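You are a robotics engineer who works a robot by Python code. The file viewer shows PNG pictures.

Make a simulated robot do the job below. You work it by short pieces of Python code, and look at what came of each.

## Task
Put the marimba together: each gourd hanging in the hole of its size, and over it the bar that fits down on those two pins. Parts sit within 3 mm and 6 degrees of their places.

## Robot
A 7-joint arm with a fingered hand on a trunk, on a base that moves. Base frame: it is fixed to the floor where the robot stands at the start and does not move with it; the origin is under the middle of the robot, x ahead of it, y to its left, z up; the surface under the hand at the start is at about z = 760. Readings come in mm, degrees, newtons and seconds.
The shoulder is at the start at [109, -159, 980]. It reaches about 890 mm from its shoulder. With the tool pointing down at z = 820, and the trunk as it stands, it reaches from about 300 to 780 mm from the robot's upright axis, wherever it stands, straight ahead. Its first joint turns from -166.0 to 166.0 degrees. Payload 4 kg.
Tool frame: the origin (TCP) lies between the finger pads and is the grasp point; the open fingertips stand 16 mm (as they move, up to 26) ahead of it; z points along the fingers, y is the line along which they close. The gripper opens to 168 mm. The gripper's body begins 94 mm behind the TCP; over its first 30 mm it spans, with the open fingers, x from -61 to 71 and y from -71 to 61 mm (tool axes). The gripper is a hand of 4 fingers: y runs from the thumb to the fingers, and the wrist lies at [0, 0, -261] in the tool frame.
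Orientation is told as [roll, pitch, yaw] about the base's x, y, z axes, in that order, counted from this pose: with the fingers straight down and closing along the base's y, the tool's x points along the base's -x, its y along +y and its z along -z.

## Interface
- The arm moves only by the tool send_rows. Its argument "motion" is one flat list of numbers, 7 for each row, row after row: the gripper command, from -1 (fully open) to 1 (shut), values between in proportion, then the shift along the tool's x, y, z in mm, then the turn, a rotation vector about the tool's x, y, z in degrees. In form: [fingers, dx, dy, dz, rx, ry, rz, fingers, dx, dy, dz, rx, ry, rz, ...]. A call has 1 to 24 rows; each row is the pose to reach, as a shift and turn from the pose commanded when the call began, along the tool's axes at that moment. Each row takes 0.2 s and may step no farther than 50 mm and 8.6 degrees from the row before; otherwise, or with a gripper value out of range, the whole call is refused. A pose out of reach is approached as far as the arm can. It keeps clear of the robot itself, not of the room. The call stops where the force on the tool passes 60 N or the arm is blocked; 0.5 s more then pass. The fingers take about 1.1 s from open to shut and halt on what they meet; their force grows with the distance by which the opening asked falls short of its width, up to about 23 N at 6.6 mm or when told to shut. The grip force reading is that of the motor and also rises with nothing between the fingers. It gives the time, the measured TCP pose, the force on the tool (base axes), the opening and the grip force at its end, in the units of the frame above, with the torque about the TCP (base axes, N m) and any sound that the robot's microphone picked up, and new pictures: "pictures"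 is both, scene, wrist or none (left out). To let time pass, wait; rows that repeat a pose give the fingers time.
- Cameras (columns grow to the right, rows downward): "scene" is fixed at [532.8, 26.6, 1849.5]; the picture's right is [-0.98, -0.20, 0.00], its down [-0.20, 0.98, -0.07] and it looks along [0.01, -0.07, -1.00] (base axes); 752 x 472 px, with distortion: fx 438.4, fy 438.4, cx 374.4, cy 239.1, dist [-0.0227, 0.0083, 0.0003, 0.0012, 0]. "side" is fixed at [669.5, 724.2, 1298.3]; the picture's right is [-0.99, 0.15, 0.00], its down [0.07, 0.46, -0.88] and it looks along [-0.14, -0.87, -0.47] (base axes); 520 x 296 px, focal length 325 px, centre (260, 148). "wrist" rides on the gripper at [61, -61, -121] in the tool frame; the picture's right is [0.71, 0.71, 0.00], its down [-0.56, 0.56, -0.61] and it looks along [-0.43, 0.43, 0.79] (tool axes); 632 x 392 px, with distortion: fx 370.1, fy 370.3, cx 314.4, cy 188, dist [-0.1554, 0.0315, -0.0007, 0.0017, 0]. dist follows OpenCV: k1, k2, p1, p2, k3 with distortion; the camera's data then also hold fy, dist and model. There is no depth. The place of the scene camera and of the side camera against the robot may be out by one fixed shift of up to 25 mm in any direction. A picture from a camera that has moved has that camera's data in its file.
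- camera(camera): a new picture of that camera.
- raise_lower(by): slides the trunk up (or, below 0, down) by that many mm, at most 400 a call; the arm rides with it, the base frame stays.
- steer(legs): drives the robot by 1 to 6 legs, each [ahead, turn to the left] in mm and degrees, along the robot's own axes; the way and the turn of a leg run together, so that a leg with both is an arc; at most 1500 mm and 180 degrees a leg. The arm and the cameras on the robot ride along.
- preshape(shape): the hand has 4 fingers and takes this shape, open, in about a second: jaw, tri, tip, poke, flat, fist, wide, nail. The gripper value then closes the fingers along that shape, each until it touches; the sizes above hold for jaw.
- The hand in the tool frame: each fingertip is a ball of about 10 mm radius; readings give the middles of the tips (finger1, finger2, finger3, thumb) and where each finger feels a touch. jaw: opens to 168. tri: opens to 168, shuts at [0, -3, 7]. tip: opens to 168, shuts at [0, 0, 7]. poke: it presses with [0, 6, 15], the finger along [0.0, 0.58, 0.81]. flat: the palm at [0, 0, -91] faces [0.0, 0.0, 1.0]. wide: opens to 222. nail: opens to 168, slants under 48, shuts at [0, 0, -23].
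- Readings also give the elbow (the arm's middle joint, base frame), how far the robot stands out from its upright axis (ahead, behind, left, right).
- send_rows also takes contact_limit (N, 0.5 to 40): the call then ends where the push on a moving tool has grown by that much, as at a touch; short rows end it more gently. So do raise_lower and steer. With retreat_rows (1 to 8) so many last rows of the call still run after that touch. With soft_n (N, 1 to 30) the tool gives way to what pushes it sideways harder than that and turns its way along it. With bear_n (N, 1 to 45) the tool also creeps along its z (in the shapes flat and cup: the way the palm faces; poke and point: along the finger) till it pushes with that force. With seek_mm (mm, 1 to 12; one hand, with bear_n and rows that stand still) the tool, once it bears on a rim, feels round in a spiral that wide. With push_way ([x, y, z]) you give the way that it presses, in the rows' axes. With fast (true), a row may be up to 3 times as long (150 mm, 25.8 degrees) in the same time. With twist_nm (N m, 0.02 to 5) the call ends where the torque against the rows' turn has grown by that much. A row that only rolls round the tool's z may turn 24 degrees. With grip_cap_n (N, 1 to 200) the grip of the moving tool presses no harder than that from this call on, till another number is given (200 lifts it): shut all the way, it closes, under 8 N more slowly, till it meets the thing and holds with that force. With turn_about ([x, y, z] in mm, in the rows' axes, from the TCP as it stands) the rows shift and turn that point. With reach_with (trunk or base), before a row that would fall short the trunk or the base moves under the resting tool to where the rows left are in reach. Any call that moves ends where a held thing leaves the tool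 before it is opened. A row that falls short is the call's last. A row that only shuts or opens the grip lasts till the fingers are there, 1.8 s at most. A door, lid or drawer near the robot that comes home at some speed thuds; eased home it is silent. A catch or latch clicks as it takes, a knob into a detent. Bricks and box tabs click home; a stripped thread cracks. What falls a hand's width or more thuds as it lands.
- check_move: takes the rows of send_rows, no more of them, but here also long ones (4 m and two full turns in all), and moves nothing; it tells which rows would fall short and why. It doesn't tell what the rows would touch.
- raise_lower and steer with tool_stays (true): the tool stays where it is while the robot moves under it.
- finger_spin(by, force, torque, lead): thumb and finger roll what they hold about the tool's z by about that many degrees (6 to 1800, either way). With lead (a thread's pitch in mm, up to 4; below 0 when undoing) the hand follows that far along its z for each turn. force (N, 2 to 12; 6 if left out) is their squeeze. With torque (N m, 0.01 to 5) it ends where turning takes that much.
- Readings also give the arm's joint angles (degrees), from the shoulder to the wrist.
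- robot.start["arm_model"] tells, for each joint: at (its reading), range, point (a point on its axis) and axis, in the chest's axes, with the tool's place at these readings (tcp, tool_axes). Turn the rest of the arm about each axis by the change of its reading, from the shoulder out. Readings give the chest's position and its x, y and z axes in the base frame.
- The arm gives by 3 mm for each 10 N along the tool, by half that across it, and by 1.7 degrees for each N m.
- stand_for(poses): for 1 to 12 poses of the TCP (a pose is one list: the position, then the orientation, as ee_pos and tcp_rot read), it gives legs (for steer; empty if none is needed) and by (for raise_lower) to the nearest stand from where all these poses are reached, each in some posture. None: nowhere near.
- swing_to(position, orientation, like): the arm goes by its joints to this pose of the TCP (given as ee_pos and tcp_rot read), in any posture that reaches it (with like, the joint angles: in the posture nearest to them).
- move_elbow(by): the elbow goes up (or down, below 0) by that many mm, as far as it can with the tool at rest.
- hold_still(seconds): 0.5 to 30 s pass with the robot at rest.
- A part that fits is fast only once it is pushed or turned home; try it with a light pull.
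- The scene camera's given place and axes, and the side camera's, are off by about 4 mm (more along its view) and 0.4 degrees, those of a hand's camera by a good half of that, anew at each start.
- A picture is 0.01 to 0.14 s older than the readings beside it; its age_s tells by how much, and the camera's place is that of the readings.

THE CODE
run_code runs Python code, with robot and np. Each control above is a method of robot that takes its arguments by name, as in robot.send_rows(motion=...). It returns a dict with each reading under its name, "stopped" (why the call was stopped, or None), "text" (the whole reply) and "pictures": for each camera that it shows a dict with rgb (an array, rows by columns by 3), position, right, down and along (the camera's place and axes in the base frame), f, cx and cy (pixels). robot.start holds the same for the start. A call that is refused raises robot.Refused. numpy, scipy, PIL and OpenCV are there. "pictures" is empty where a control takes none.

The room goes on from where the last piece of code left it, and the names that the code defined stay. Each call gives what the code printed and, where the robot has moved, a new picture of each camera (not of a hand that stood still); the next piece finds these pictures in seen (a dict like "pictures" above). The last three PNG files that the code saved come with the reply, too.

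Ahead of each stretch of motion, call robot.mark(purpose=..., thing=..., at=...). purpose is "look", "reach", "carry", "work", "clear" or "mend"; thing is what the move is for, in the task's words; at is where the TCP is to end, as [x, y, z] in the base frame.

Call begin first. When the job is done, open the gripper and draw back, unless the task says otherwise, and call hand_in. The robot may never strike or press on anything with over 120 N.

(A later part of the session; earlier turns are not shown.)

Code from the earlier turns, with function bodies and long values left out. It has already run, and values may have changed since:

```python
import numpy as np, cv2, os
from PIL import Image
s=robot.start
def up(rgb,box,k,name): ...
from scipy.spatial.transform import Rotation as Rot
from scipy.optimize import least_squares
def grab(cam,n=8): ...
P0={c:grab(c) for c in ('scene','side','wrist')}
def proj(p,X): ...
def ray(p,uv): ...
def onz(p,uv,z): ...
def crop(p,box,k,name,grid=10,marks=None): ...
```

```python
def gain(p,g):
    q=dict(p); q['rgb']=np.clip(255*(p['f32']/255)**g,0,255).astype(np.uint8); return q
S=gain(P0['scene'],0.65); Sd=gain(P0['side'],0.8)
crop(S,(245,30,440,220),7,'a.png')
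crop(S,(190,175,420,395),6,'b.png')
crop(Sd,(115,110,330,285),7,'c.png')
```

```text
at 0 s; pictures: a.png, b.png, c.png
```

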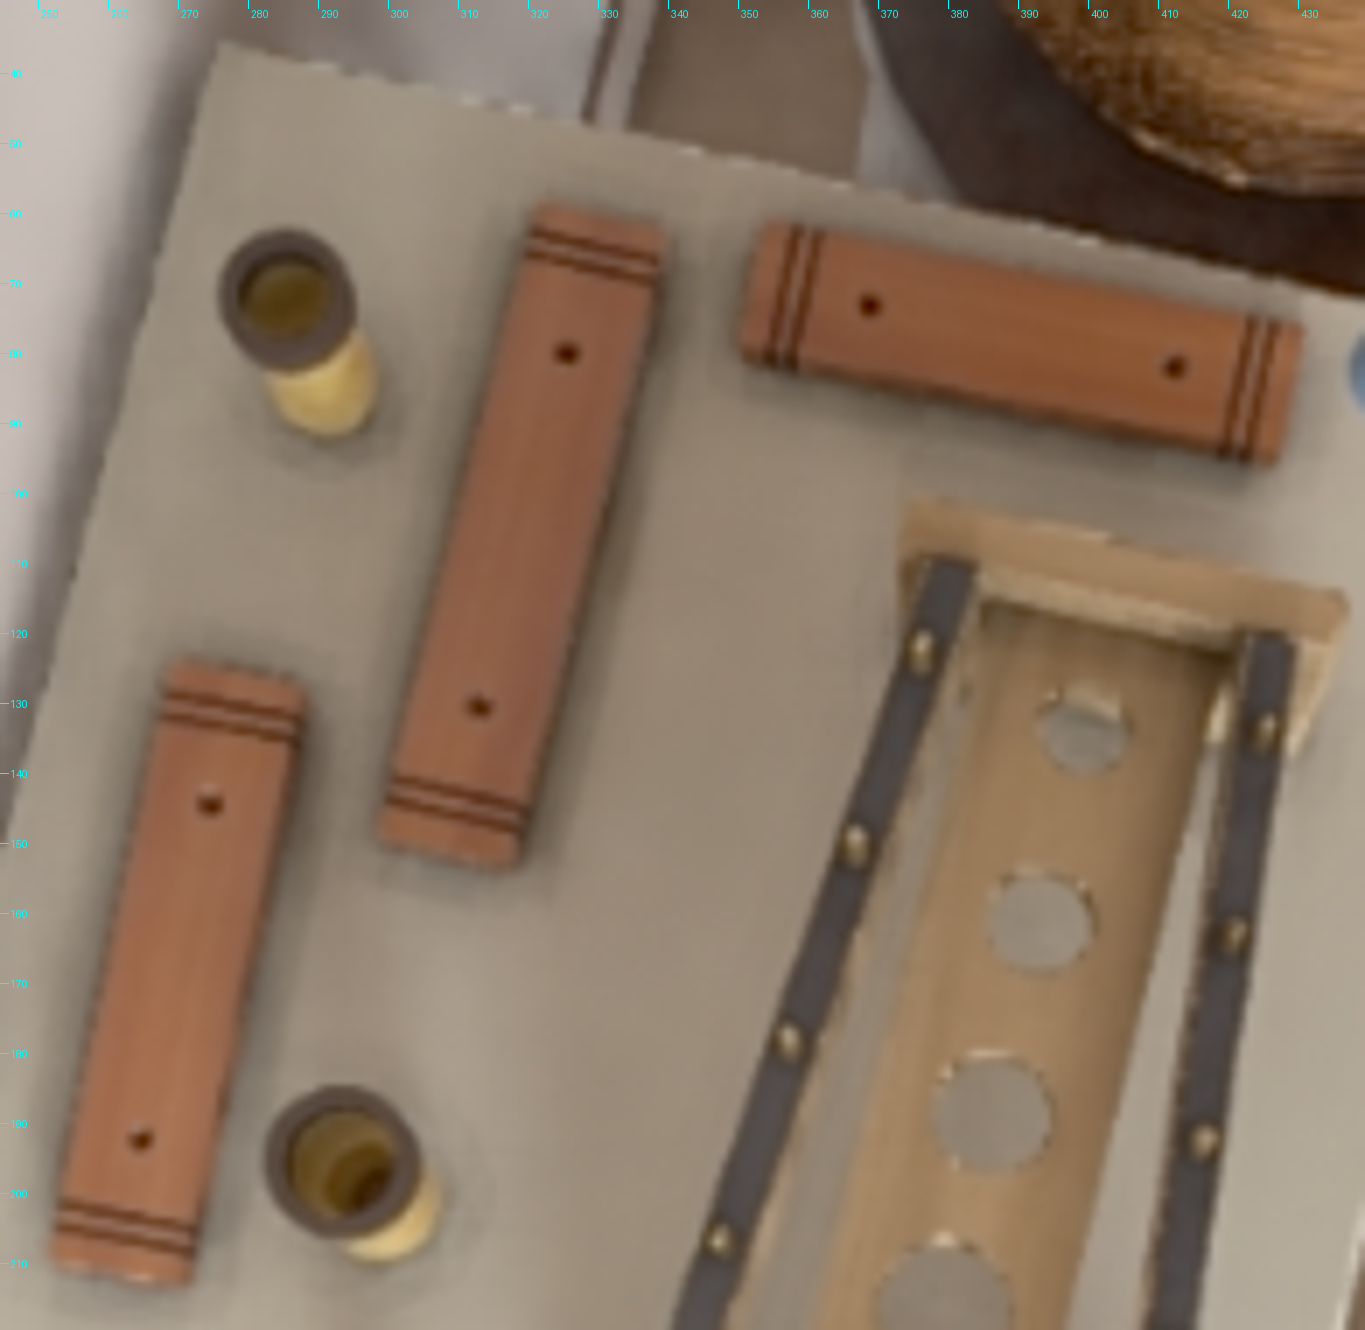

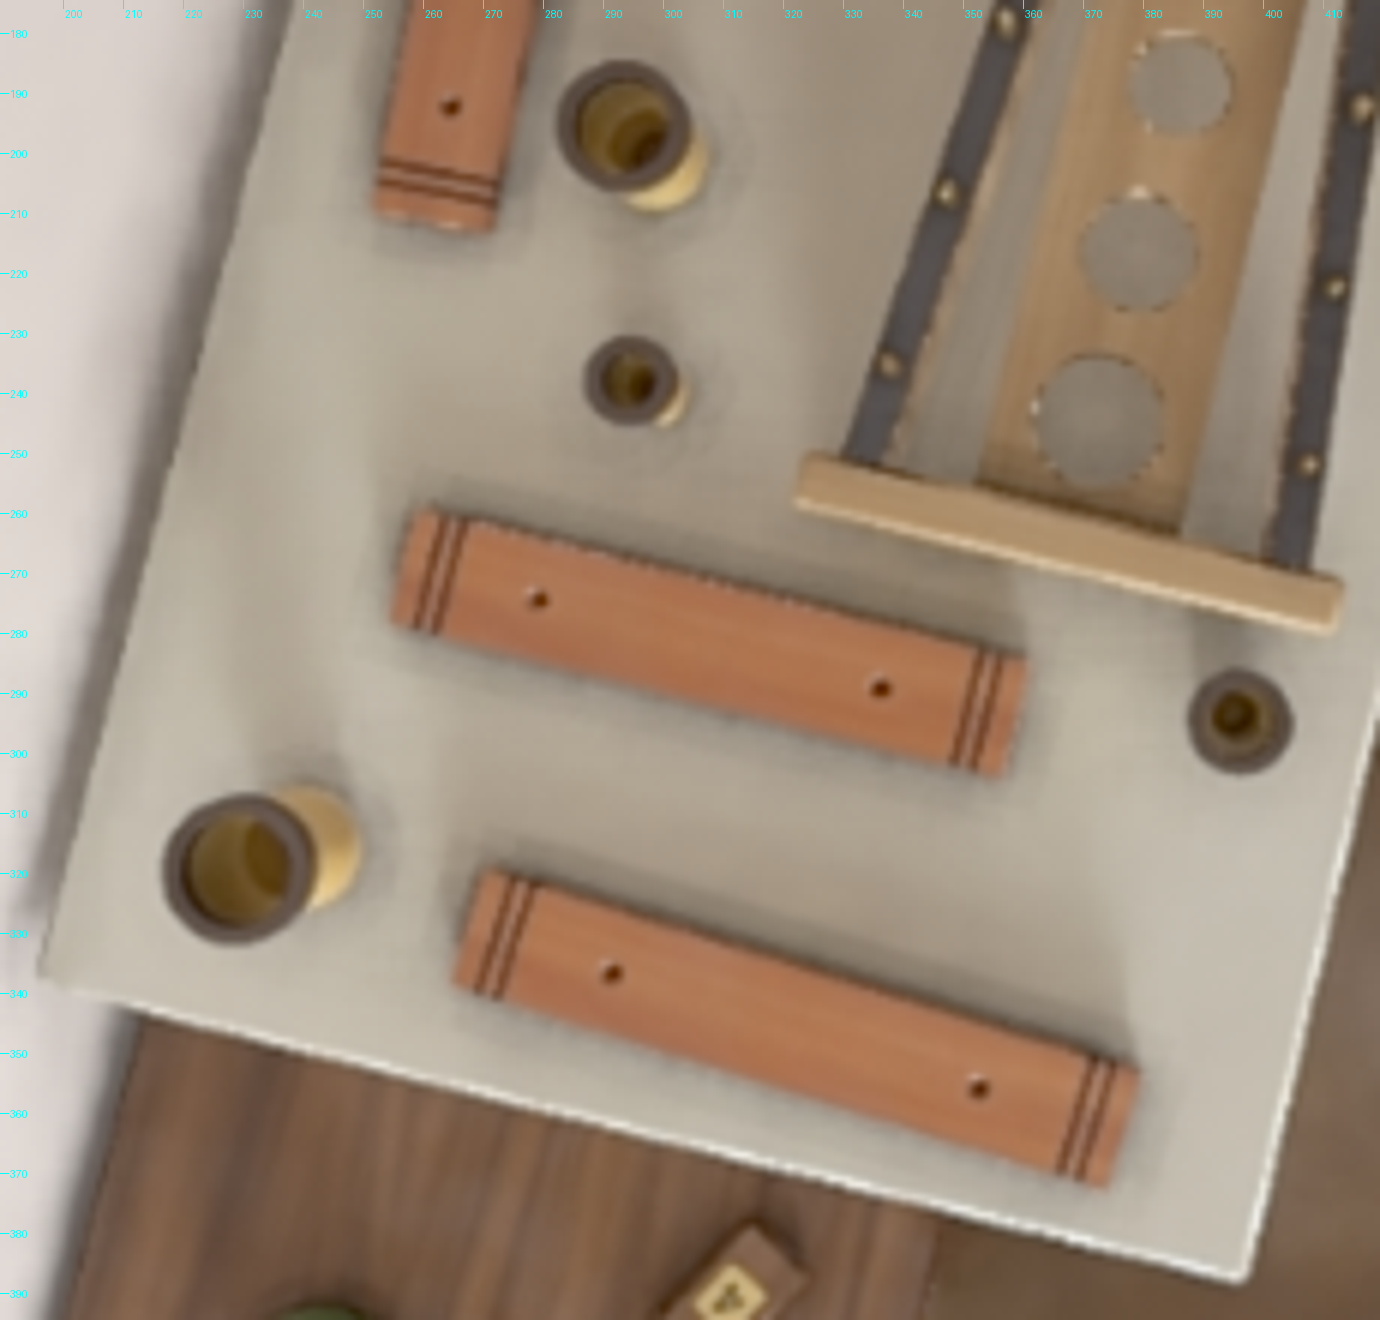

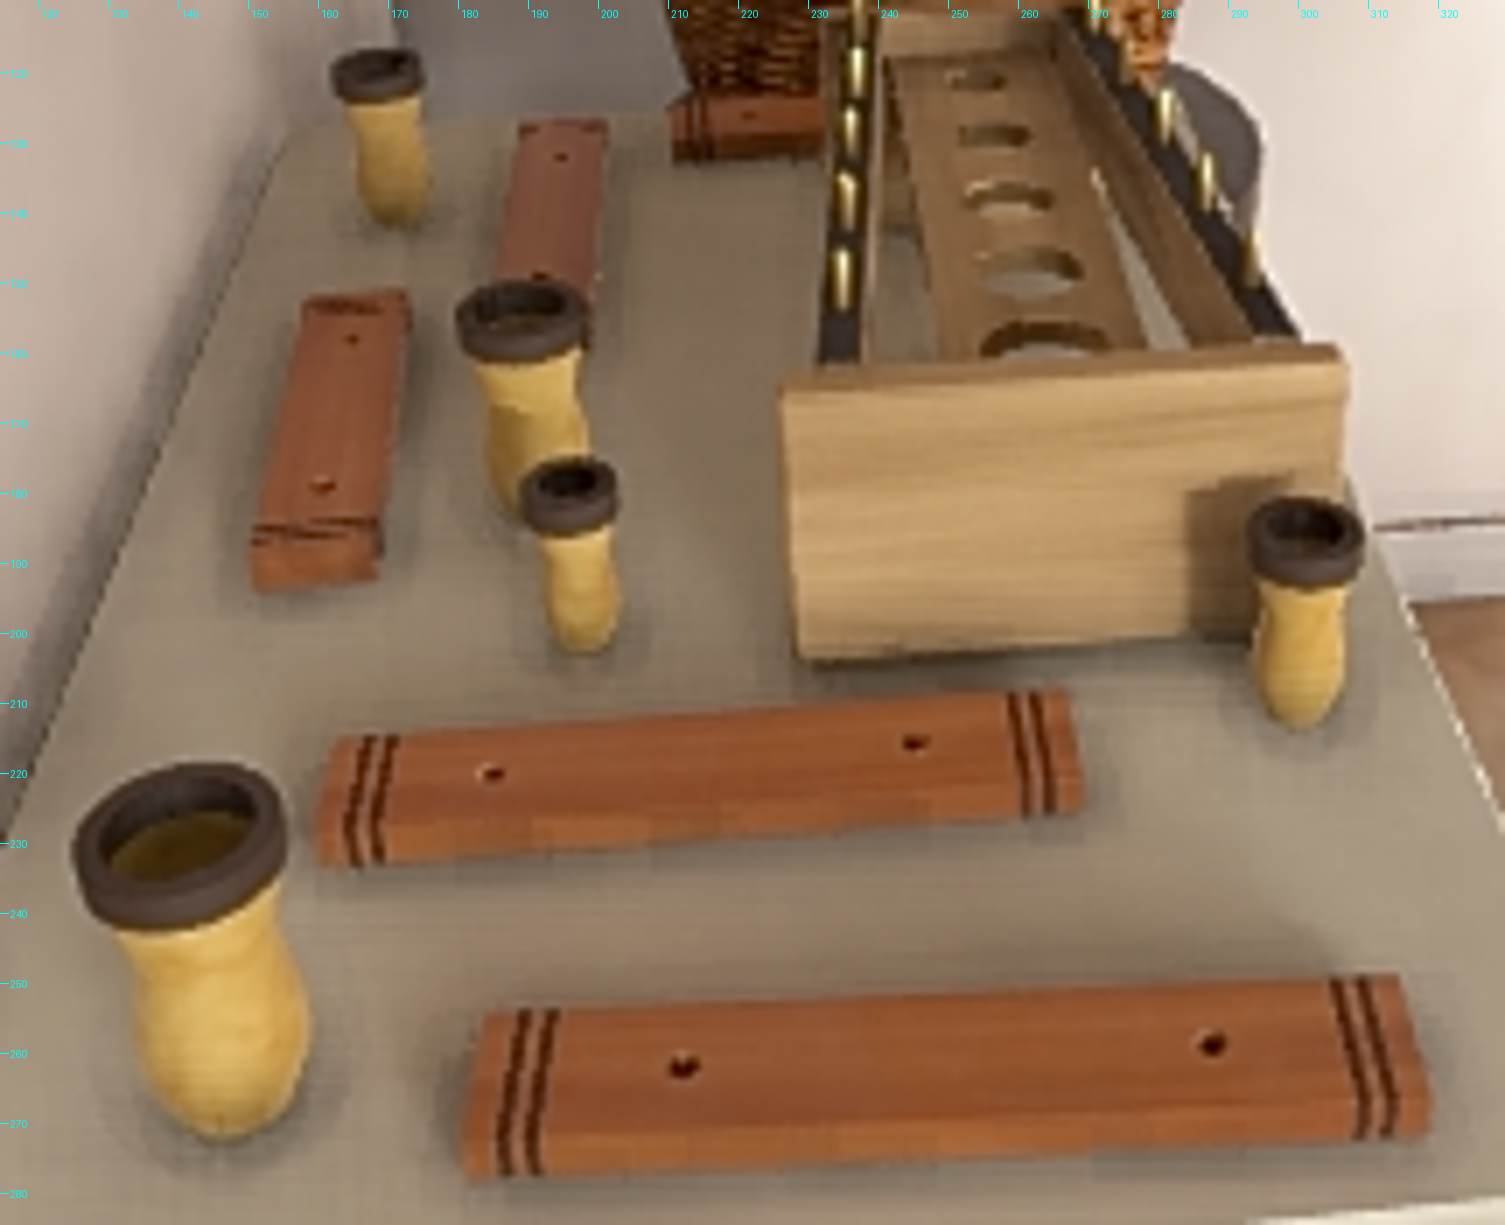

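```python
def cp(box,k): return lambda x,y:(box[0]+x/k-.5,box[1]+y/k-.5)
sa=cp((315,95),8); sb=cp((245,30),7); sc=cp((190,175),6)
da=cp((215,100),12); db=cp((115,110),7); wa=cp((150,10),5)
obs=[]
def add(cam,name,uv,sig=0.4): obs.append((cam,name,np.array(uv,float),sig))
for i,q in enumerate([(494,218),(417,440),(341,665),(262,897),(185,1126)]): add('scene',f'Fm{i+1}',sa(*q),0.5)
for i,q in enumerate([(889,310),(852,545),(817,782),(781,1023),(746,1259)]): add('scene',f'Nm{i+1}',sa(*q),0.5)
for i,q in enumerate([(680,312),(630,534),(575,752),(519,976),(465,1200)]): add('scene',f'H{i+1}',sa(*q))
for i,q in enumerate([(540,441),(776,626),(985,795),(1170,937),(1326,1068)]): add('w0',f'Nt{i+1}',wa(*q),.6)
for i,q in enumerate([(548,400),(778,575),(977,738),(1155,885),(1315,1015)]): add('w0',f'Nb{i+1}',wa(*q),.8)
for i,q in enumerate([(225,744),(421,916),(596,1068),None,(893,1320)]):
    if q: add('w0',f'Ft{i+1}',wa(*q),.6)
for i,q in enumerate([(243,697),(434,865),(604,1017),(752,1152),(887,1272)]): add('w0',f'Fb{i+1}',wa(*q),.8)
for i,q in enumerate([(405,503),(603,676),(778,827),(934,963),(1078,1085)]): add('w0',f'H{i+1}',wa(*q),.6)
for i,q in enumerate([(270,108),(270,203),(259,308),(252,420),(245,550)]): add('side',f'Ft{i+1}',da(*q),.6)
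for i,q in enumerate([(272,185),(270,283),(260,385),(255,508),(245,648)]): add('side',f'Fb{i+1}',da(*q),.6)
for i,q in enumerate([(678,92),(732,180),(798,275),(869,385),(950,510)]): add('side',f'Nt{i+1}',da(*q),.6)
for i,q in enumerate([(679,172),(735,262),(799,360),(871,478),(945,605)]): add('side',f'Nb{i+1}',da(*q),.6)
for i,q in enumerate([(472,257),(505,354),(530,463),(563,584),(592,718)]): add('side',f'H{i+1}',da(*q),.6)
# bar holes
for n,q in dict(b1a=(870,305),b1b=(1175,367),b3a=(567,353),b3b=(479,706),b2a=(210,804),b2b=(141,1139)).items(): add('scene',n,sb(*q),.3)
for n,q in dict(b4a=(539,599),b4b=(881,688),b5a=(612,973),b5b=(979,1088)).items(): add('scene',n,sc(*q),.3)
for n,q in dict(b1a=(748,116),b3a=(561,156),b3b=(541,276),b2a=(352,339),b2b=(322,487),b4a=(492,774),b4b=(915,743),b5a=(683,1067),b5b=(1212,1045)).items(): add('side',n,db(*q),.4)
for n,q in dict(b3b=(86,830),b2a=(90,1048),b2b=(357,1210),b4a=(840,1344),b5a=(1162,1423)).items(): add('w0',n,wa(*q),.4)
add('w0','b1b',(100+190/4-.5,3/4-.5),1.0)
# gourd rim tops
add('scene','g3',sb(284,294),.5); add('scene','g4',sb(341,1160),.5); add('scene','g1',sc(630,380),.5); add('scene','g2',sc(1241,721),.5); add('scene','g5',sc(236,870),.5)
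for n,q in dict(g3=(378,64),g4=(521,307),g1=(569,482),g2=(1306,526),g5=(178,829)).items(): add('side',n,db(*q),.6)
add('w0','g4',wa(476,1266),.7); add('w0','g1',wa(717,1312),.7)
# end plate corners, table corners
add('side','E5fb',da(170,1252),.7); add('side','E5ft',da(137,795),.7); add('side','E5nt',da(1112,745),.7)
add('scene','E5ft',sa(57,1312),.7); add('scene','E5nt',sa(778,1487),.7); add('w0','E5ft',wa(940,1362),1); add('w0','E5nt',wa(1483,1058),1)
add('scene','T1',sc(1246,1283),.7); add('side','T1',(80+1366/5-.5,90+945/5-.5),.7)
add('scene','T2',sb(220,42),.7); add('side','T2',db(295,122),1.5)
cams0={'scene':P0['scene'],'side':P0['side'],'w0':P0['wrist']}
def adj(p,dt,dr):
    q=dict(p); R=Rot.from_rotvec(np.radians(dr)).as_matrix()
    q['position']=p['position']+dt
    for k in('right','down','along'): q[k]=R@p[k]
    return q
names=sorted({o[1] for o in obs if o[1][1]!='m'}-{'E5fb'})
def pt(X,n):
    if n[1]=='m': return .6*X[n[0]+'t'+n[2]]+.4*X[n[0]+'b'+n[2]]
    return X[n]
def unpack(x):
    sh=x[:3]; C={'scene':adj(cams0['scene'],sh+x[3:6],x[6:9]),'side':adj(cams0['side'],sh+x[9:12],x[12:15]),'w0':adj(cams0['w0'],x[15:18],x[18:21])}
    X={n:x[21+3*i:24+3*i] for i,n in enumerate(names)}
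    return C,X
def res(x):
    C,X=unpack(x); r=[]
    for c,n,uv,sg in obs:
        if n=='E5fb': continue
        r+=list((proj(C[c],pt(X,n))[0]-uv)/sg)
    r+=list(x[:3]/14)+list(x[3:6]/4)+list(x[6:9]/.35)+list(x[9:12]/4)+list(x[12:15]/.35)+list(x[15:18]/2)+list(x[18:21]/.2)
    for s_ in 'FN':
        for i in range(1,6):
            r+=list((X[f'{s_}t{i}']-X[f'{s_}b{i}'])[:2]/.2)
            r+=[(X[f'{s_}t{i}'][2]-X['Nt3'][2])/.3,(X[f'{s_}b{i}'][2]-X['Nb3'][2])/.3]
    for i in range(1,6):
        r+=[(X[f'H{i}'][2]-X['H3'][2])/.3,(X[f'b{i}a'][2]-X['b4a'][2])/.5,(X[f'b{i}b'][2]-X['b4a'][2])/.5]
    r+=[(X['T1'][2]-760)/3,(X['T2'][2]-X['T1'][2])/.5]
    return np.array(r)
x0=np.r_[np.zeros(21),np.tile([550,0,800.],len(names))]
sol=least_squares(res,x0,loss='soft_l1')
C,X=unpack(sol.x); np.set_printoptions(precision=2,suppress=True,linewidth=160)
print(sol.cost,sol.x[:21].reshape(-1,3))
for n in names: print(n,X[n])
for i in range(1,6): print(i,np.linalg.norm(X[f'Ft{i}']-X[f'Nt{i}']),np.linalg.norm(X[f'b{i}a']-X[f'b{i}b']),(X[f'Ft{i}']+X[f'Nt{i}'])/2-X[f'H{i}'])
print(onz(C['side'],da(170,1252),760))
```

```text
23.020001652832484 [[-3.91  7.63 -1.28]
 [-4.11  2.58  1.88]
 [ 0.19 -0.12 -0.15]
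 [ 3.33 -1.77 -2.03]
 [ 0.09 -0.07 -0.05]
 [ 0.08 -0.14 -0.14]
 [-0.    0.09  0.2 ]]
E5ft [646.35  37.06 878.38]
E5nt [440.71  46.7  877.75]
Fb1 [ 587.04 -280.91  883.85]
Fb2 [ 594.76 -215.22  883.82]
Fb3 [ 603.09 -149.64  883.85]
Fb4 [611.81 -83.16 883.84]
Fb5 [619.37 -17.29 883.84]
Ft1 [ 587.01 -280.9   905.99]
Ft2 [ 594.75 -215.22  905.97]
Ft3 [ 603.08 -149.64  905.95]
Ft4 [611.81 -83.16 906.02]
Ft5 [619.34 -17.29 906.  ]
H1 [ 531.49 -279.17  857.66]
H2 [ 533.57 -212.23  857.71]
H3 [ 536.4  -146.91  857.69]
H4 [539.28 -80.96 857.67]
H5 [541.68 -14.72 857.71]
Nb1 [ 474.97 -276.32  883.83]
Nb2 [ 471.73 -210.02  883.78]
Nb3 [ 469.02 -143.59  883.83]
Nb4 [465.79 -77.06 883.81]
Nb5 [463.35 -10.99 883.86]
Nt1 [ 474.95 -276.3   906.04]
Nt2 [ 471.74 -210.01  906.04]
Nt3 [ 469.03 -143.57  906.02]
Nt4 [465.78 -77.06 906.02]
Nt5 [463.36 -11.01 906.07]
T1 [416.48 313.22 760.39]
T2 [ 895.63 -501.95  760.4 ]
b1a [ 638.48 -443.14  774.35]
b1b [ 526.   -441.94  774.38]
b2a [ 833.33 -217.1   774.48]
b2b [832.12 -94.08 774.32]
b3a [ 742.07 -404.44  774.41]
b3b [ 746.72 -270.67  774.19]
b4a [753.74  98.12 774.35]
b4b [608.67 105.57 774.38]
b5a [692.74 239.76 774.41]
b5b [537.45 255.4  774.28]
g1 [724.67   4.08 829.17]
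g2 [466.15  86.77 838.22]
g3 [ 826.07 -376.88  845.83]
g4 [743.02 -90.11 853.88]
g5 [825.25 214.09 861.21]
1 112.15377662905959 112.4813595047468 [-0.5   0.57 48.35]
2 123.11109822405197 123.02715447607208 [-0.32 -0.39 48.29]
3 134.18716374169392 133.8516840405233 [-0.34  0.31 48.3 ]
4 146.15034042246282 145.2575724103959 [-0.49  0.85 48.36]
5 156.10904175638518 156.07857719799043 [-0.33  0.57 48.33]
[[644.69  33.54 760.  ]]
at 0 s; pictures: none, as the robot has not moved
```

```python
crop(Sd,(240,0,360,60),10,'a.png')
crop(S,(425,0,590,170),7,'b.png')
crop(S,(250,0,400,70),8,'c.png')
print('skirting floor',onz(C['scene'],[(337,30),(334,46)],0))
print('base front',onz(C['scene'],[(460,220),(440,320),(450,340)],200),onz(C['scene'],[(460,220),(440,320),(450,340)],300))
print('table',onz(C['scene'],[(469,80),(197,337),(276,36),(397,388)],760))
for n,pts in dict(b5=[sc(487,868),sc(1142,1073),sc(1108,1188),sc(453,985)],b4=[sc(420,507),sc(1029,655),sc(1003,777),sc(391,624)],b1=[sb(765,222),sb(1303,325),sb(1278,455),sb(742,352)],b2=[sb(170,658),sb(310,682),sb(190,1285),sb(50,1262)],b3=[sb(535,203),sb(667,226),sb(512,866),sb(378,838)]).items():
    q=onz(C['scene'],pts,774.3); print(n,np.linalg.norm(q-np.roll(q,1,0),axis=1),q.mean(0),(X[n+'a']+X[n+'b'])/2)
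print('plate1',onz(C['scene'],[sa(480,50),sa(985,160),sa(965,215),sa(555,130),sa(850,195)],878))
print('plate5',onz(C['scene'],[sa(80,1240),sa(795,1415)],878))
poses=[[825,214,865,0,0,-45],[826,-377,850,0,0,-45],[466,87,840,0,0,-45],[833,-155,772,0,0,-90],[744,-337,772,0,0,-90],[582,-442,772,0,0,0],[615,248,772,0,0,-5],[531,-279,870,0,0,-45],[541,-15,870,0,0,-45],[541,-15,990,0,0,-45],[825,214,990,0,0,-45],[826,-377,980,0,0,-45]]
print(robot.stand_for(poses=poses))
```

```text
skirting floor [[ 896.03 -953.75    0.  ]
 [ 893.99 -879.56    0.  ]]
base front [[ 247.36 -204.55  200.  ]
 [ 251.67  178.37  200.  ]
 [ 201.41  243.53  200.  ]] [[ 264.18 -189.93  300.  ]
 [ 268.22  169.79  300.  ]
 [ 221.01  231.    300.  ]]
table [[ 384.58 -481.79  760.  ]
 [ 924.53  289.82  760.  ]
 [ 895.51 -500.81  760.  ]
 [ 416.44  312.71  760.  ]]
b5 [ 48.86 278.24  47.76 277.35] [614.98 246.41 774.3 ] [615.09 247.58 774.35]
b4 [ 49.07 257.02  50.45 258.  ] [681.32 100.43 774.3 ] [681.2  101.84 774.36]
b1 [ 49.36 198.46  49.3  197.04] [ 582.22 -441.71  774.3 ] [ 582.24 -442.54  774.36]
b2 [221.84  51.39 221.21  50.61] [ 831.36 -156.27  774.3 ] [ 832.73 -155.59  774.4 ]
b3 [240.84  48.84 242.25  49.14] [ 744.16 -336.94  774.3 ] [ 744.4  -337.55  774.3 ]
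plate1 [[ 601.78 -335.6   878.  ]
 [ 455.02 -332.12  878.  ]
 [ 457.61 -315.31  878.  ]
 [ 576.3  -316.84  878.  ]
 [ 490.64 -314.63  878.  ]]
plate5 [[644.17  18.24 878.  ]
 [440.42  26.86 878.  ]]
{'stopped': None, 'text': 'legs: None\nby: None', 'legs': None, 'by': None, 'pictures': {}}
at 0 s; pictures: scene, wrist, side, a.png, b.png, c.png
```

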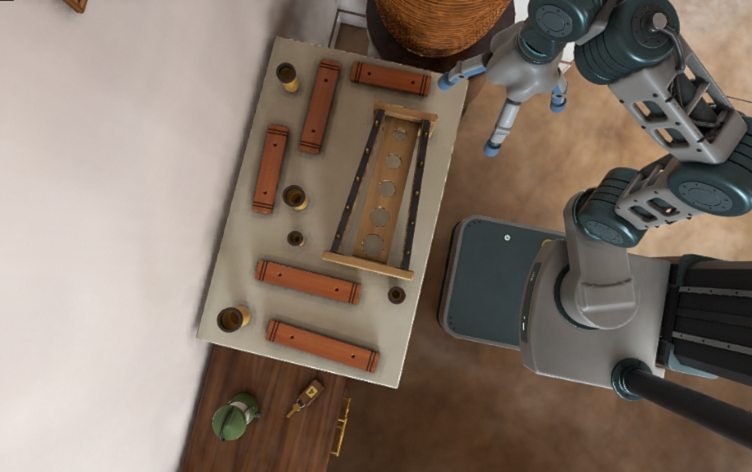

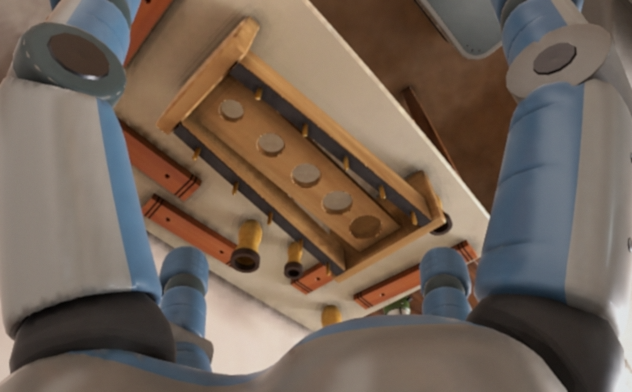

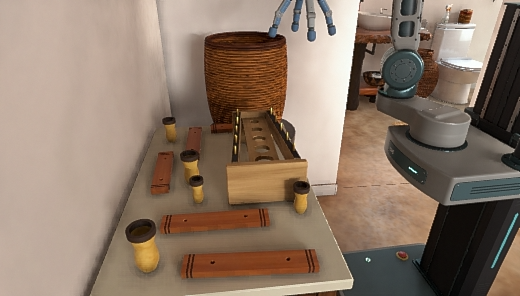

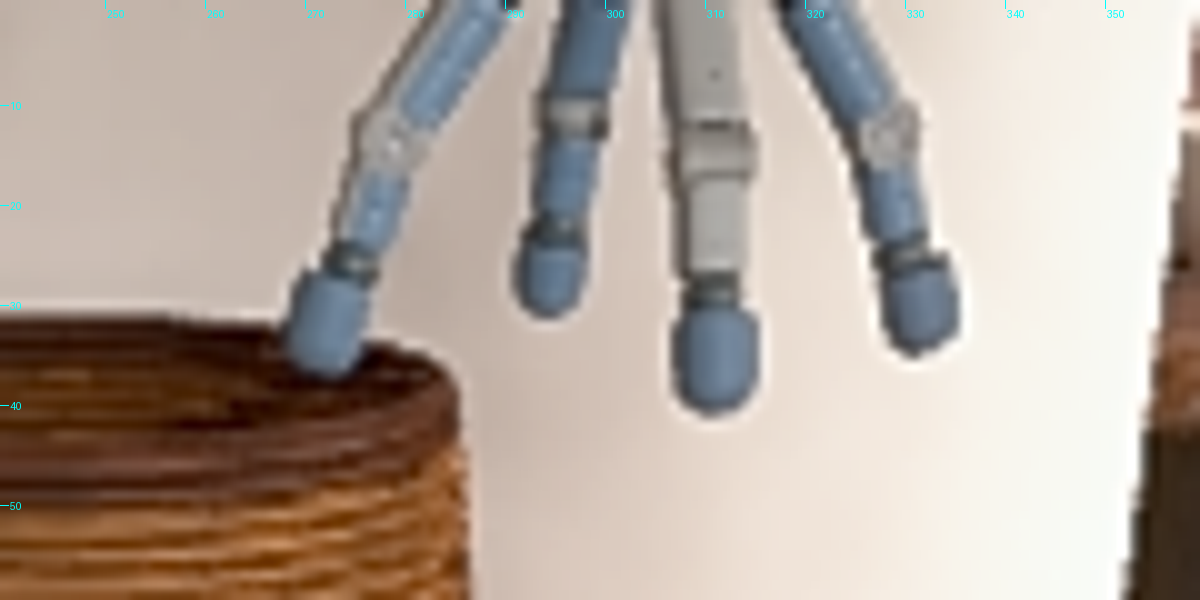

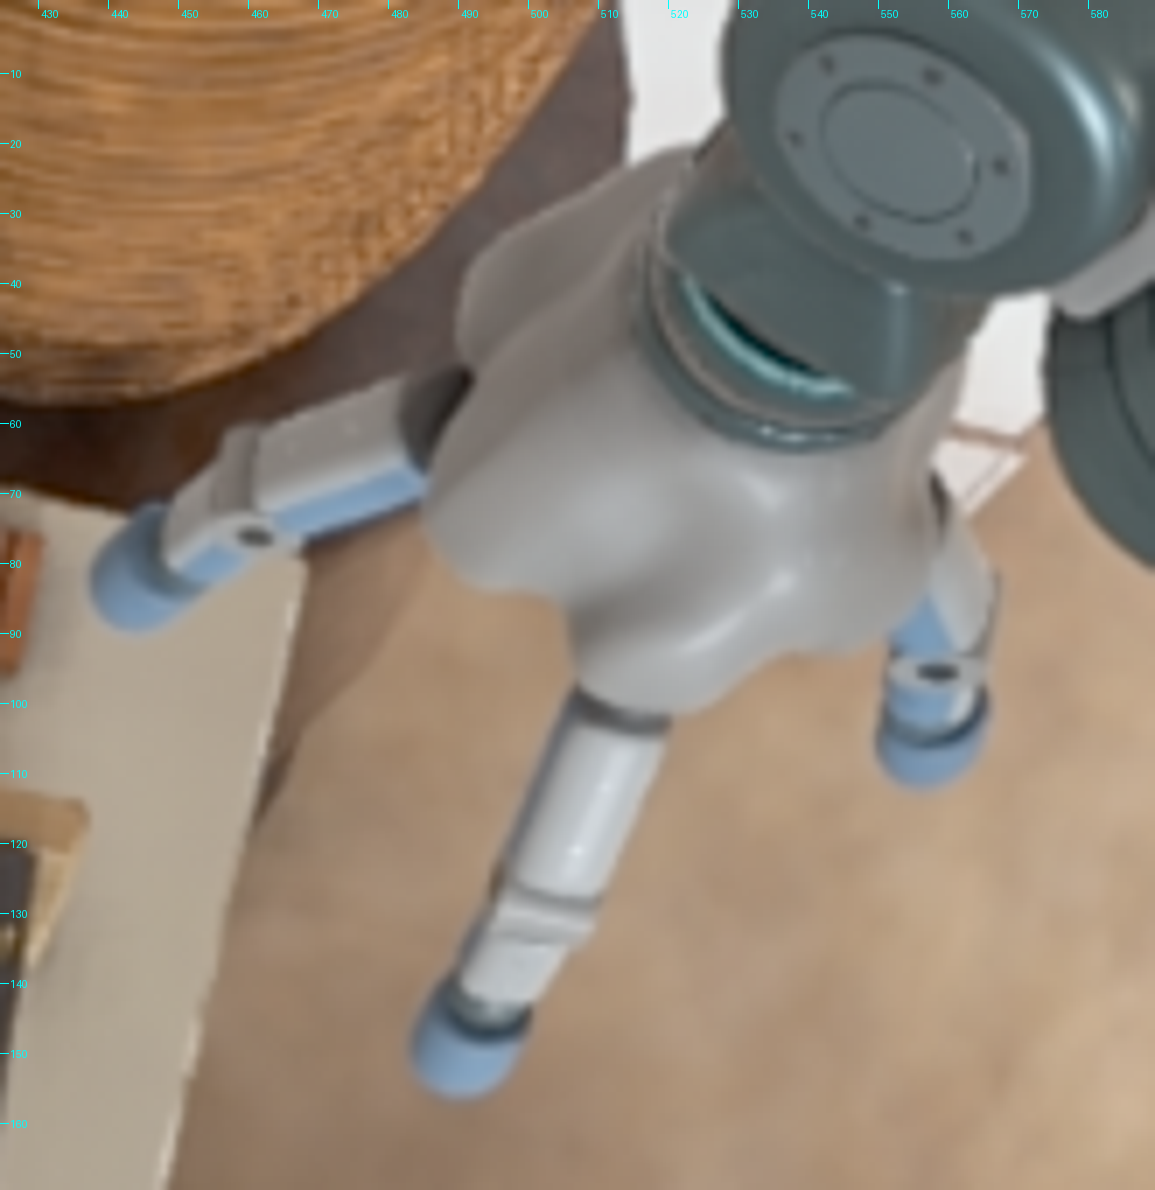

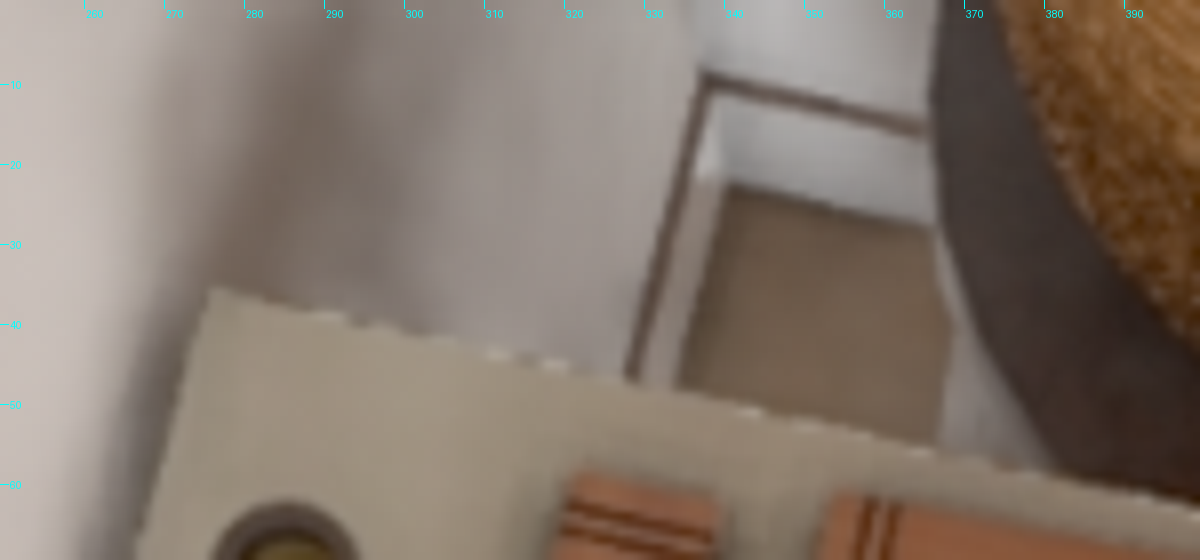

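```python
def tri(*views):
    A=np.zeros((3,3));b=np.zeros(3)
    for p,uv in views:
        d=ray(p,uv)[0];M=np.eye(3)-np.outer(d,d);A+=M;b+=M@p['position']
    x=np.linalg.solve(A,b)
    return x,[np.round(proj(p,x)[0]-uv,1) for p,uv in views]
print('led',tri((C['scene'],(523,326)),(C['side'],(414,169))))
print('basebtn',tri((C['scene'],(507,237.5)),(C['side'],(368,259.5))))
sets={'g5':[[825,214,865,0,0,-90],[825,214,980,0,0,-90]],'g3':[[826,-377,850,0,0,-45],[826,-377,980,0,0,-45]],'g2':[[466,87,842,0,0,-70],[466,87,980,0,0,-70]],
'bars':[[833,-155,777,0,0,-45],[744,-337,777,0,0,-45],[582,-442,777,0,0,-45],[615,248,777,0,0,-45]],'fr':[[531,-279,876,0,0,-45],[541,-15,876,0,0,-45]]}
for k in (['g5'],['g3'],['g2'],['bars'],['g5','g2','fr'],['g3','g5'],['g3','bars','fr'],['g5','g2','bars','fr'],['g3','g2','bars','fr']):
    r=robot.stand_for(poses=sum((sets[a] for a in k),[])); print(k,r['text'].replace('\n',' '))
crop(Sd,(330,0,520,296),5,'a.png')
crop(S,(420,150,752,472),4,'b.png',grid=20)
```

```text
led (array([177.09,  98.48, 862.85]), [array([0.1, 0. ]), array([-0.1,  0. ])])
basebtn (array([  74.18, -167.79,  248.19]), [array([0.1, 0. ]), array([-0.1, -0. ])])
['g5'] legs: [[0.0, 18.4], [237.2, 0.0], [0.0, 11.6]] by: 0.0
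['g3'] legs: [[0.0, -45.0], [318.2, 0.0], [0.0, 75.0]] by: 0.0
['g2'] legs: [] by: 0.0
['bars'] legs: [[225.0, 0.0]] by: 0.0
['g5', 'g2', 'fr'] legs: [[0.0, -33.7], [270.4, 0.0], [0.0, 93.7]] by: 0.0
['g3', 'g5'] legs: [[0.0, -18.4], [237.2, 0.0], [0.0, 78.4]] by: 0.0
['g3', 'bars', 'fr'] legs: [[0.0, -18.4], [237.2, 0.0], [0.0, 33.4]] by: 0.0
['g5', 'g2', 'bars', 'fr'] legs: [[0.0, -33.7], [270.4, 0.0], [0.0, 93.7]] by: 0.0
['g3', 'g2', 'bars', 'fr'] legs: [[0.0, -18.4], [237.2, 0.0], [0.0, 48.4]] by: 0.0
at 0 s; pictures: scene, wrist, side, a.png, b.png
```

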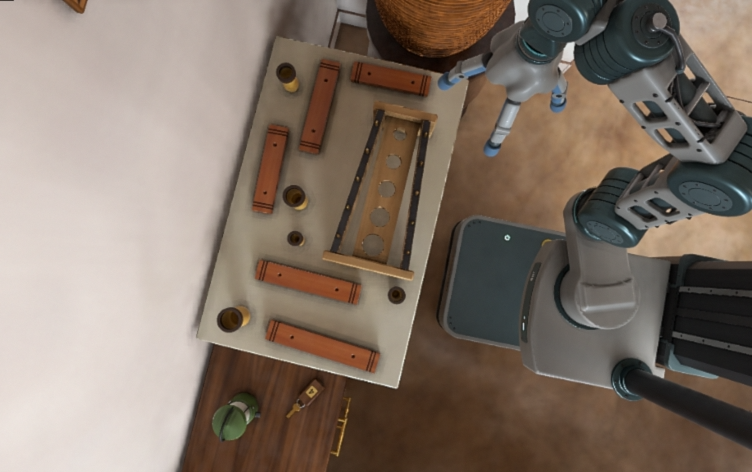

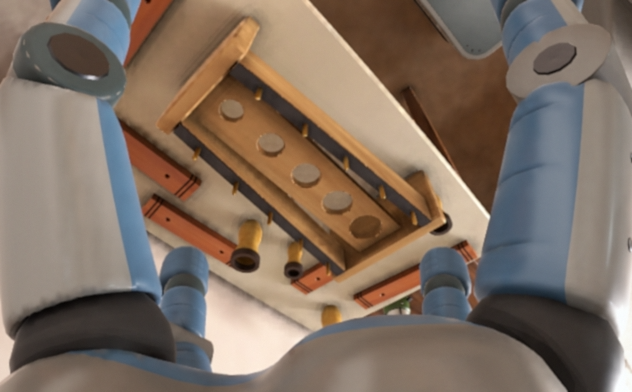

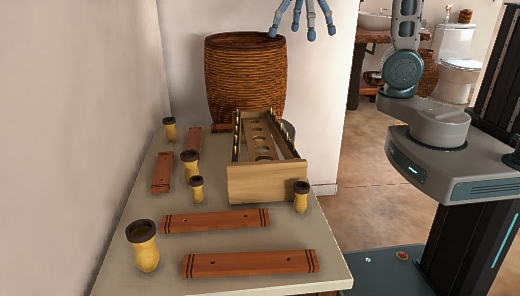

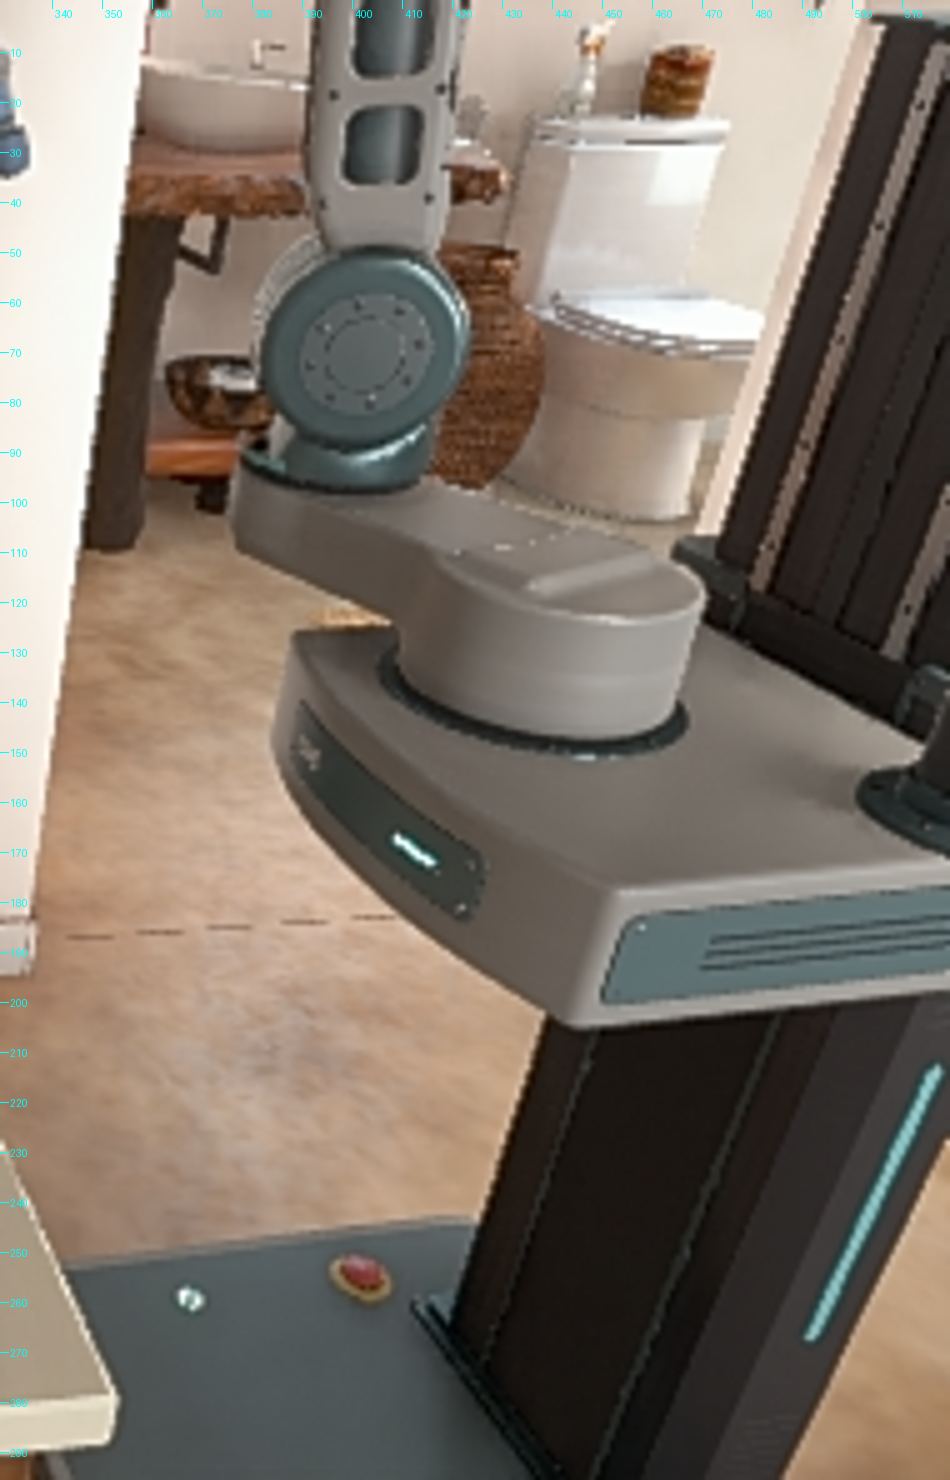

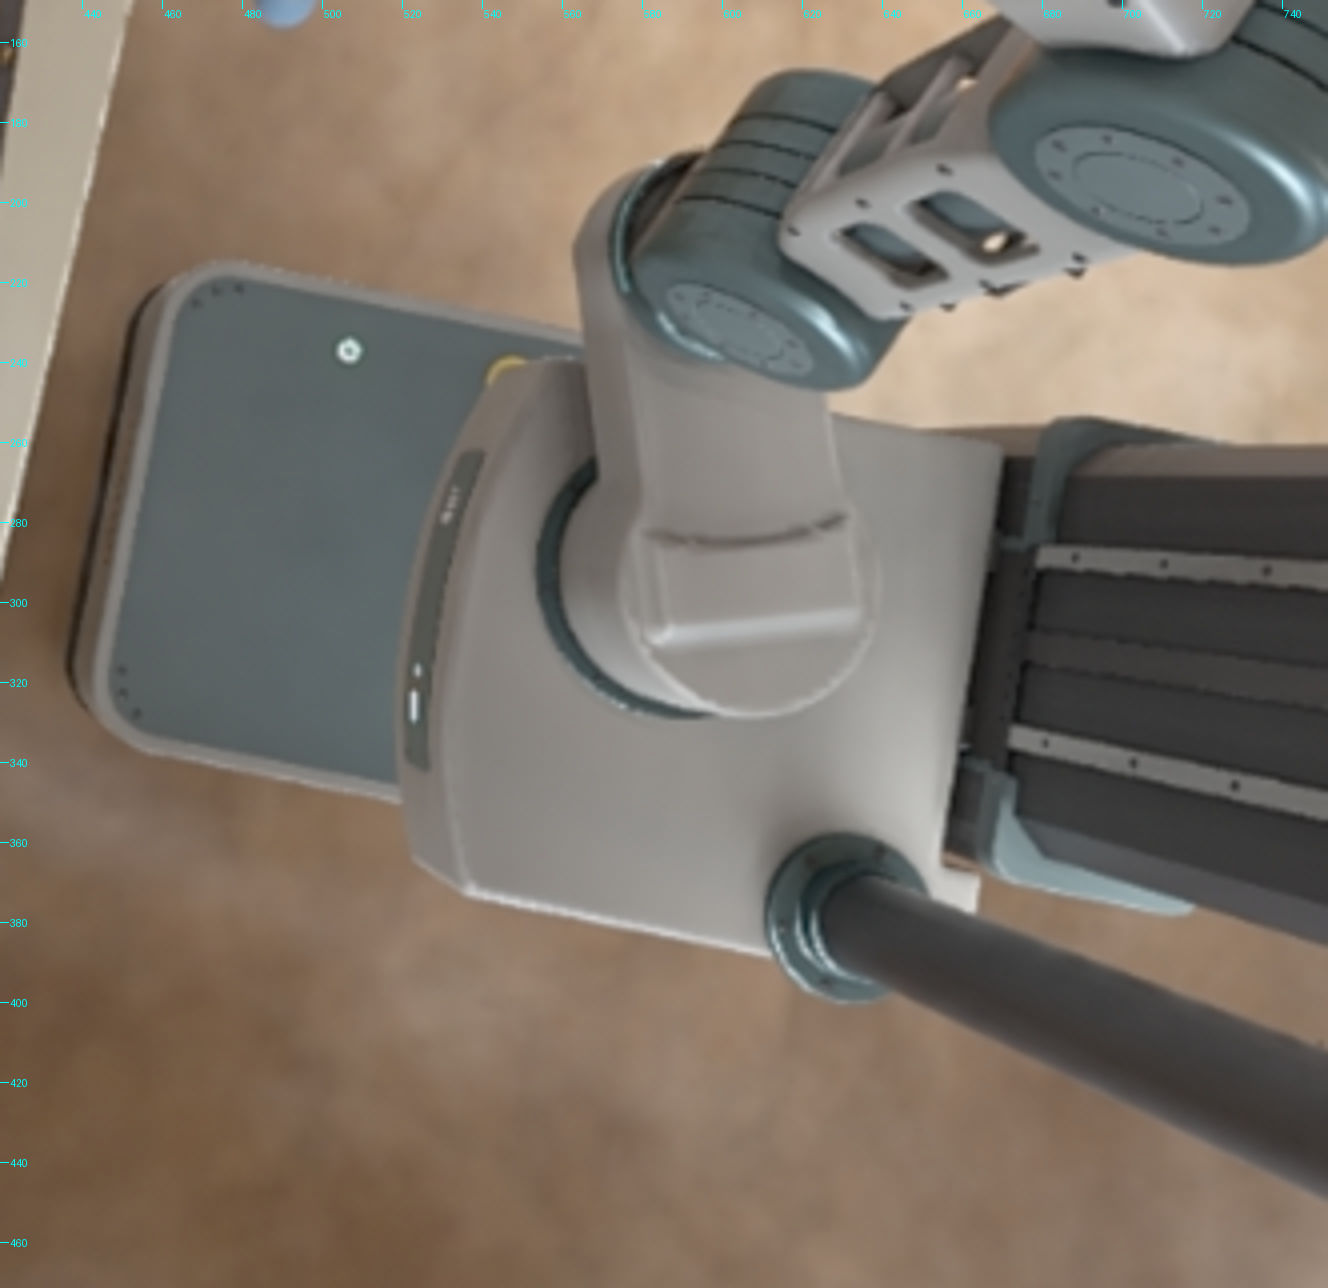

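```python
print('leg foot',onz(C['w0'],[(404,90),(410,86)],0))
R0=np.diag([-1.,1,-1])
def Rof(rpy): return Rot.from_euler('xyz',rpy,degrees=True).as_matrix()@R0
def rpyof(R): return Rot.from_matrix(R@R0).as_euler('xyz',degrees=True)
def show(r,keys=('stopped','time_s','ee_pos','tcp_rot','wrist_force','ft_torque','width','gripper_force','fingertips','joint angles','robot x, y, heading','chest position')):
    known=set(robot.start.keys())
    print(' | '.join(f'{k}: {r[k]}' for k in list(keys)+[k for k in r if k not in known] if k in r))
robot.mark(purpose='reach',thing='largest gourd',at=[825,214,865])
r=robot.steer(legs=[[185,-8]]); print(r['text'])
r=robot.preshape(shape='tip'); print(r['text'])
last=r
```

```text
leg foot [[461.36 260.98   0.  ]
 [435.85 263.8    0.  ]]
time_s: 1.9
ee_pos: [521.4, -350.8, 1148.0]
tcp_rot: [0.0, 0.0, -8.1]
wrist_force: [-0.2, 0.1, 0.4]
ft_torque: [-0.03, -0.03, 0.0]
width: 168.1
gripper_force: 0.1
shape: jaw
fingertips: [[93.4, 1.0, 7.0], [-0.2, 92.6, 7.6], [-93.0, -0.4, 7.0], [0.2, -92.9, 6.7]]
joint angles: [72.9, -47.7, -2.4, 82.3, 0.0, 100.1, -115.2]
elbow: [292.3, -199.4, 1323.6]
trunk travel left (down, up): [-544.0, 46.0]
robot x, y, heading: [187.2, -13.3, -8.2]
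stands out: [486.0, 256.0, 267.0, 392.0]
chest position: [185.5, -12.6, 1059.9]
chest axes: [[0.9898, -0.1423, 0.0002], [0.1423, 0.9898, 0.0001], [-0.0002, 0.0, 1.0]]
time_s: 2.8
ee_pos: [521.4, -350.9, 1148.0]
tcp_rot: [0.0, 0.0, -8.1]
wrist_force: [-0.5, 0.5, 0.1]
ft_torque: [0.01, 0.0, -0.02]
width: 168.1
gripper_force: 0.0
shape: tip
fingertips: [[121.5, 0.3, -10.9], [-0.2, 92.6, 7.6], [-122.1, 0.1, -11.2], [0.2, -92.9, 6.7]]
joint angles: [72.9, -47.7, -2.4, 82.3, 0.0, 100.1, -115.2]
elbow: [292.3, -199.4, 1323.6]
trunk travel left (down, up): [-544.0, 46.0]
robot x, y, heading: [187.0, -13.3, -8.2]
stands out: [516.0, 256.0, 267.0, 392.0]
chest position: [185.4, -12.6, 1059.9]
chest axes: [[0.9898, -0.1425, 0.0], [0.1425, 0.9898, 0.0001], [0.0, -0.0001, 1.0]]
at 3 s; pictures: scene, wrist, side
```

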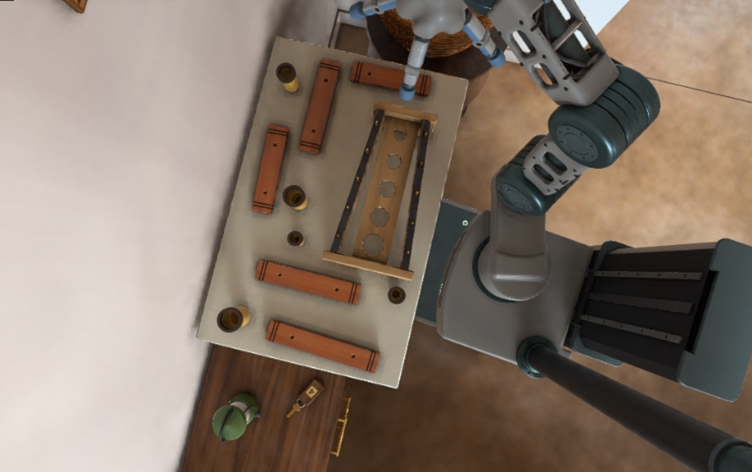

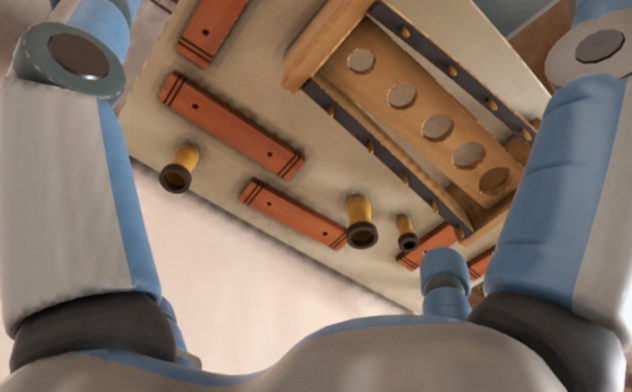

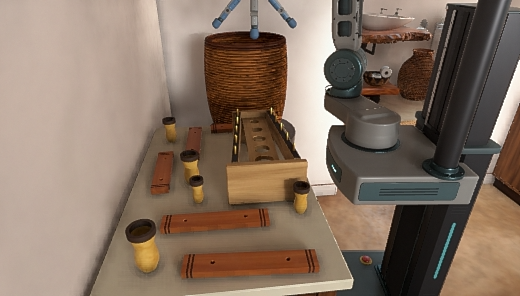

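```python
V={}
def view(name,n=6):
    p=grab('wrist',n); p['ee']=np.array(last['ee_pos']); p['rot']=np.array(last['tcp_rot']); p['tips']=np.array(last['fingertips']); V[name]=p; return p
V['w0']=P0['wrist']; V['w0']['ee']=np.array(s['ee_pos']); V['w0']['rot']=np.array(s['tcp_rot'])
p=view('w1')
for k in V:
    q=V[k];R=Rof(q['rot']); print(k,R.T@(q['position']-q['ee']),R.T@q['right'],R.T@q['along'])
rimR={1:18,2:20.3,3:22.5,4:25,5:27.3}; holeR={1:15.5,2:17.6,3:19.8,4:22,5:24.4}
def circ(c,r,n=36):
    a=np.linspace(0,2*np.pi,n,endpoint=False); return np.c_[c[0]+r*np.cos(a),c[1]+r*np.sin(a),np.full(n,c[2])]
def modelpts(X):
    L=[X[n] for n in X if n[0] in 'FNb']
    for i in range(1,6):
        L+=list(circ(X[f'H{i}'],holeR[i],20))+list(circ(X[f'g{i}'],rimR[i],20))
    return np.array(L)
def front(p,L): return L[((L-p['position'])@p['along'])>0.45*np.linalg.norm(L-p['position'],axis=1)]
crop(p,(140,0,350,230),6,'a.png',marks=proj(p,modelpts(X)))
crop(p,(310,0,550,280),5,'b.png',marks=proj(p,modelpts(X)))
S1=gain(grab('scene'),.65); D1=gain(grab('side'),.8)
from itertools import product
Rw=Rof(last['tcp_rot']); tipsw=np.array(last['ee_pos'])+np.array(last['fingertips'])@Rw.T
crop(D1,(195,0,315,140),9,'c.png',marks=proj(C['side'],tipsw))
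print(proj(C['scene'],tipsw))
```

```text
w0 [  61.5   -61.28 -119.21] [ 0.71  0.71 -0.  ] [-0.43  0.43  0.79]
w1 [  61.69  -60.5  -118.8 ] [0.71 0.71 0.  ] [-0.44  0.43  0.79]
[[494.5   59.92]
 [404.67  92.14]
 [353.87  12.43]
 [440.82  -8.07]]
at 3 s; pictures: a.png, b.png, c.png
```

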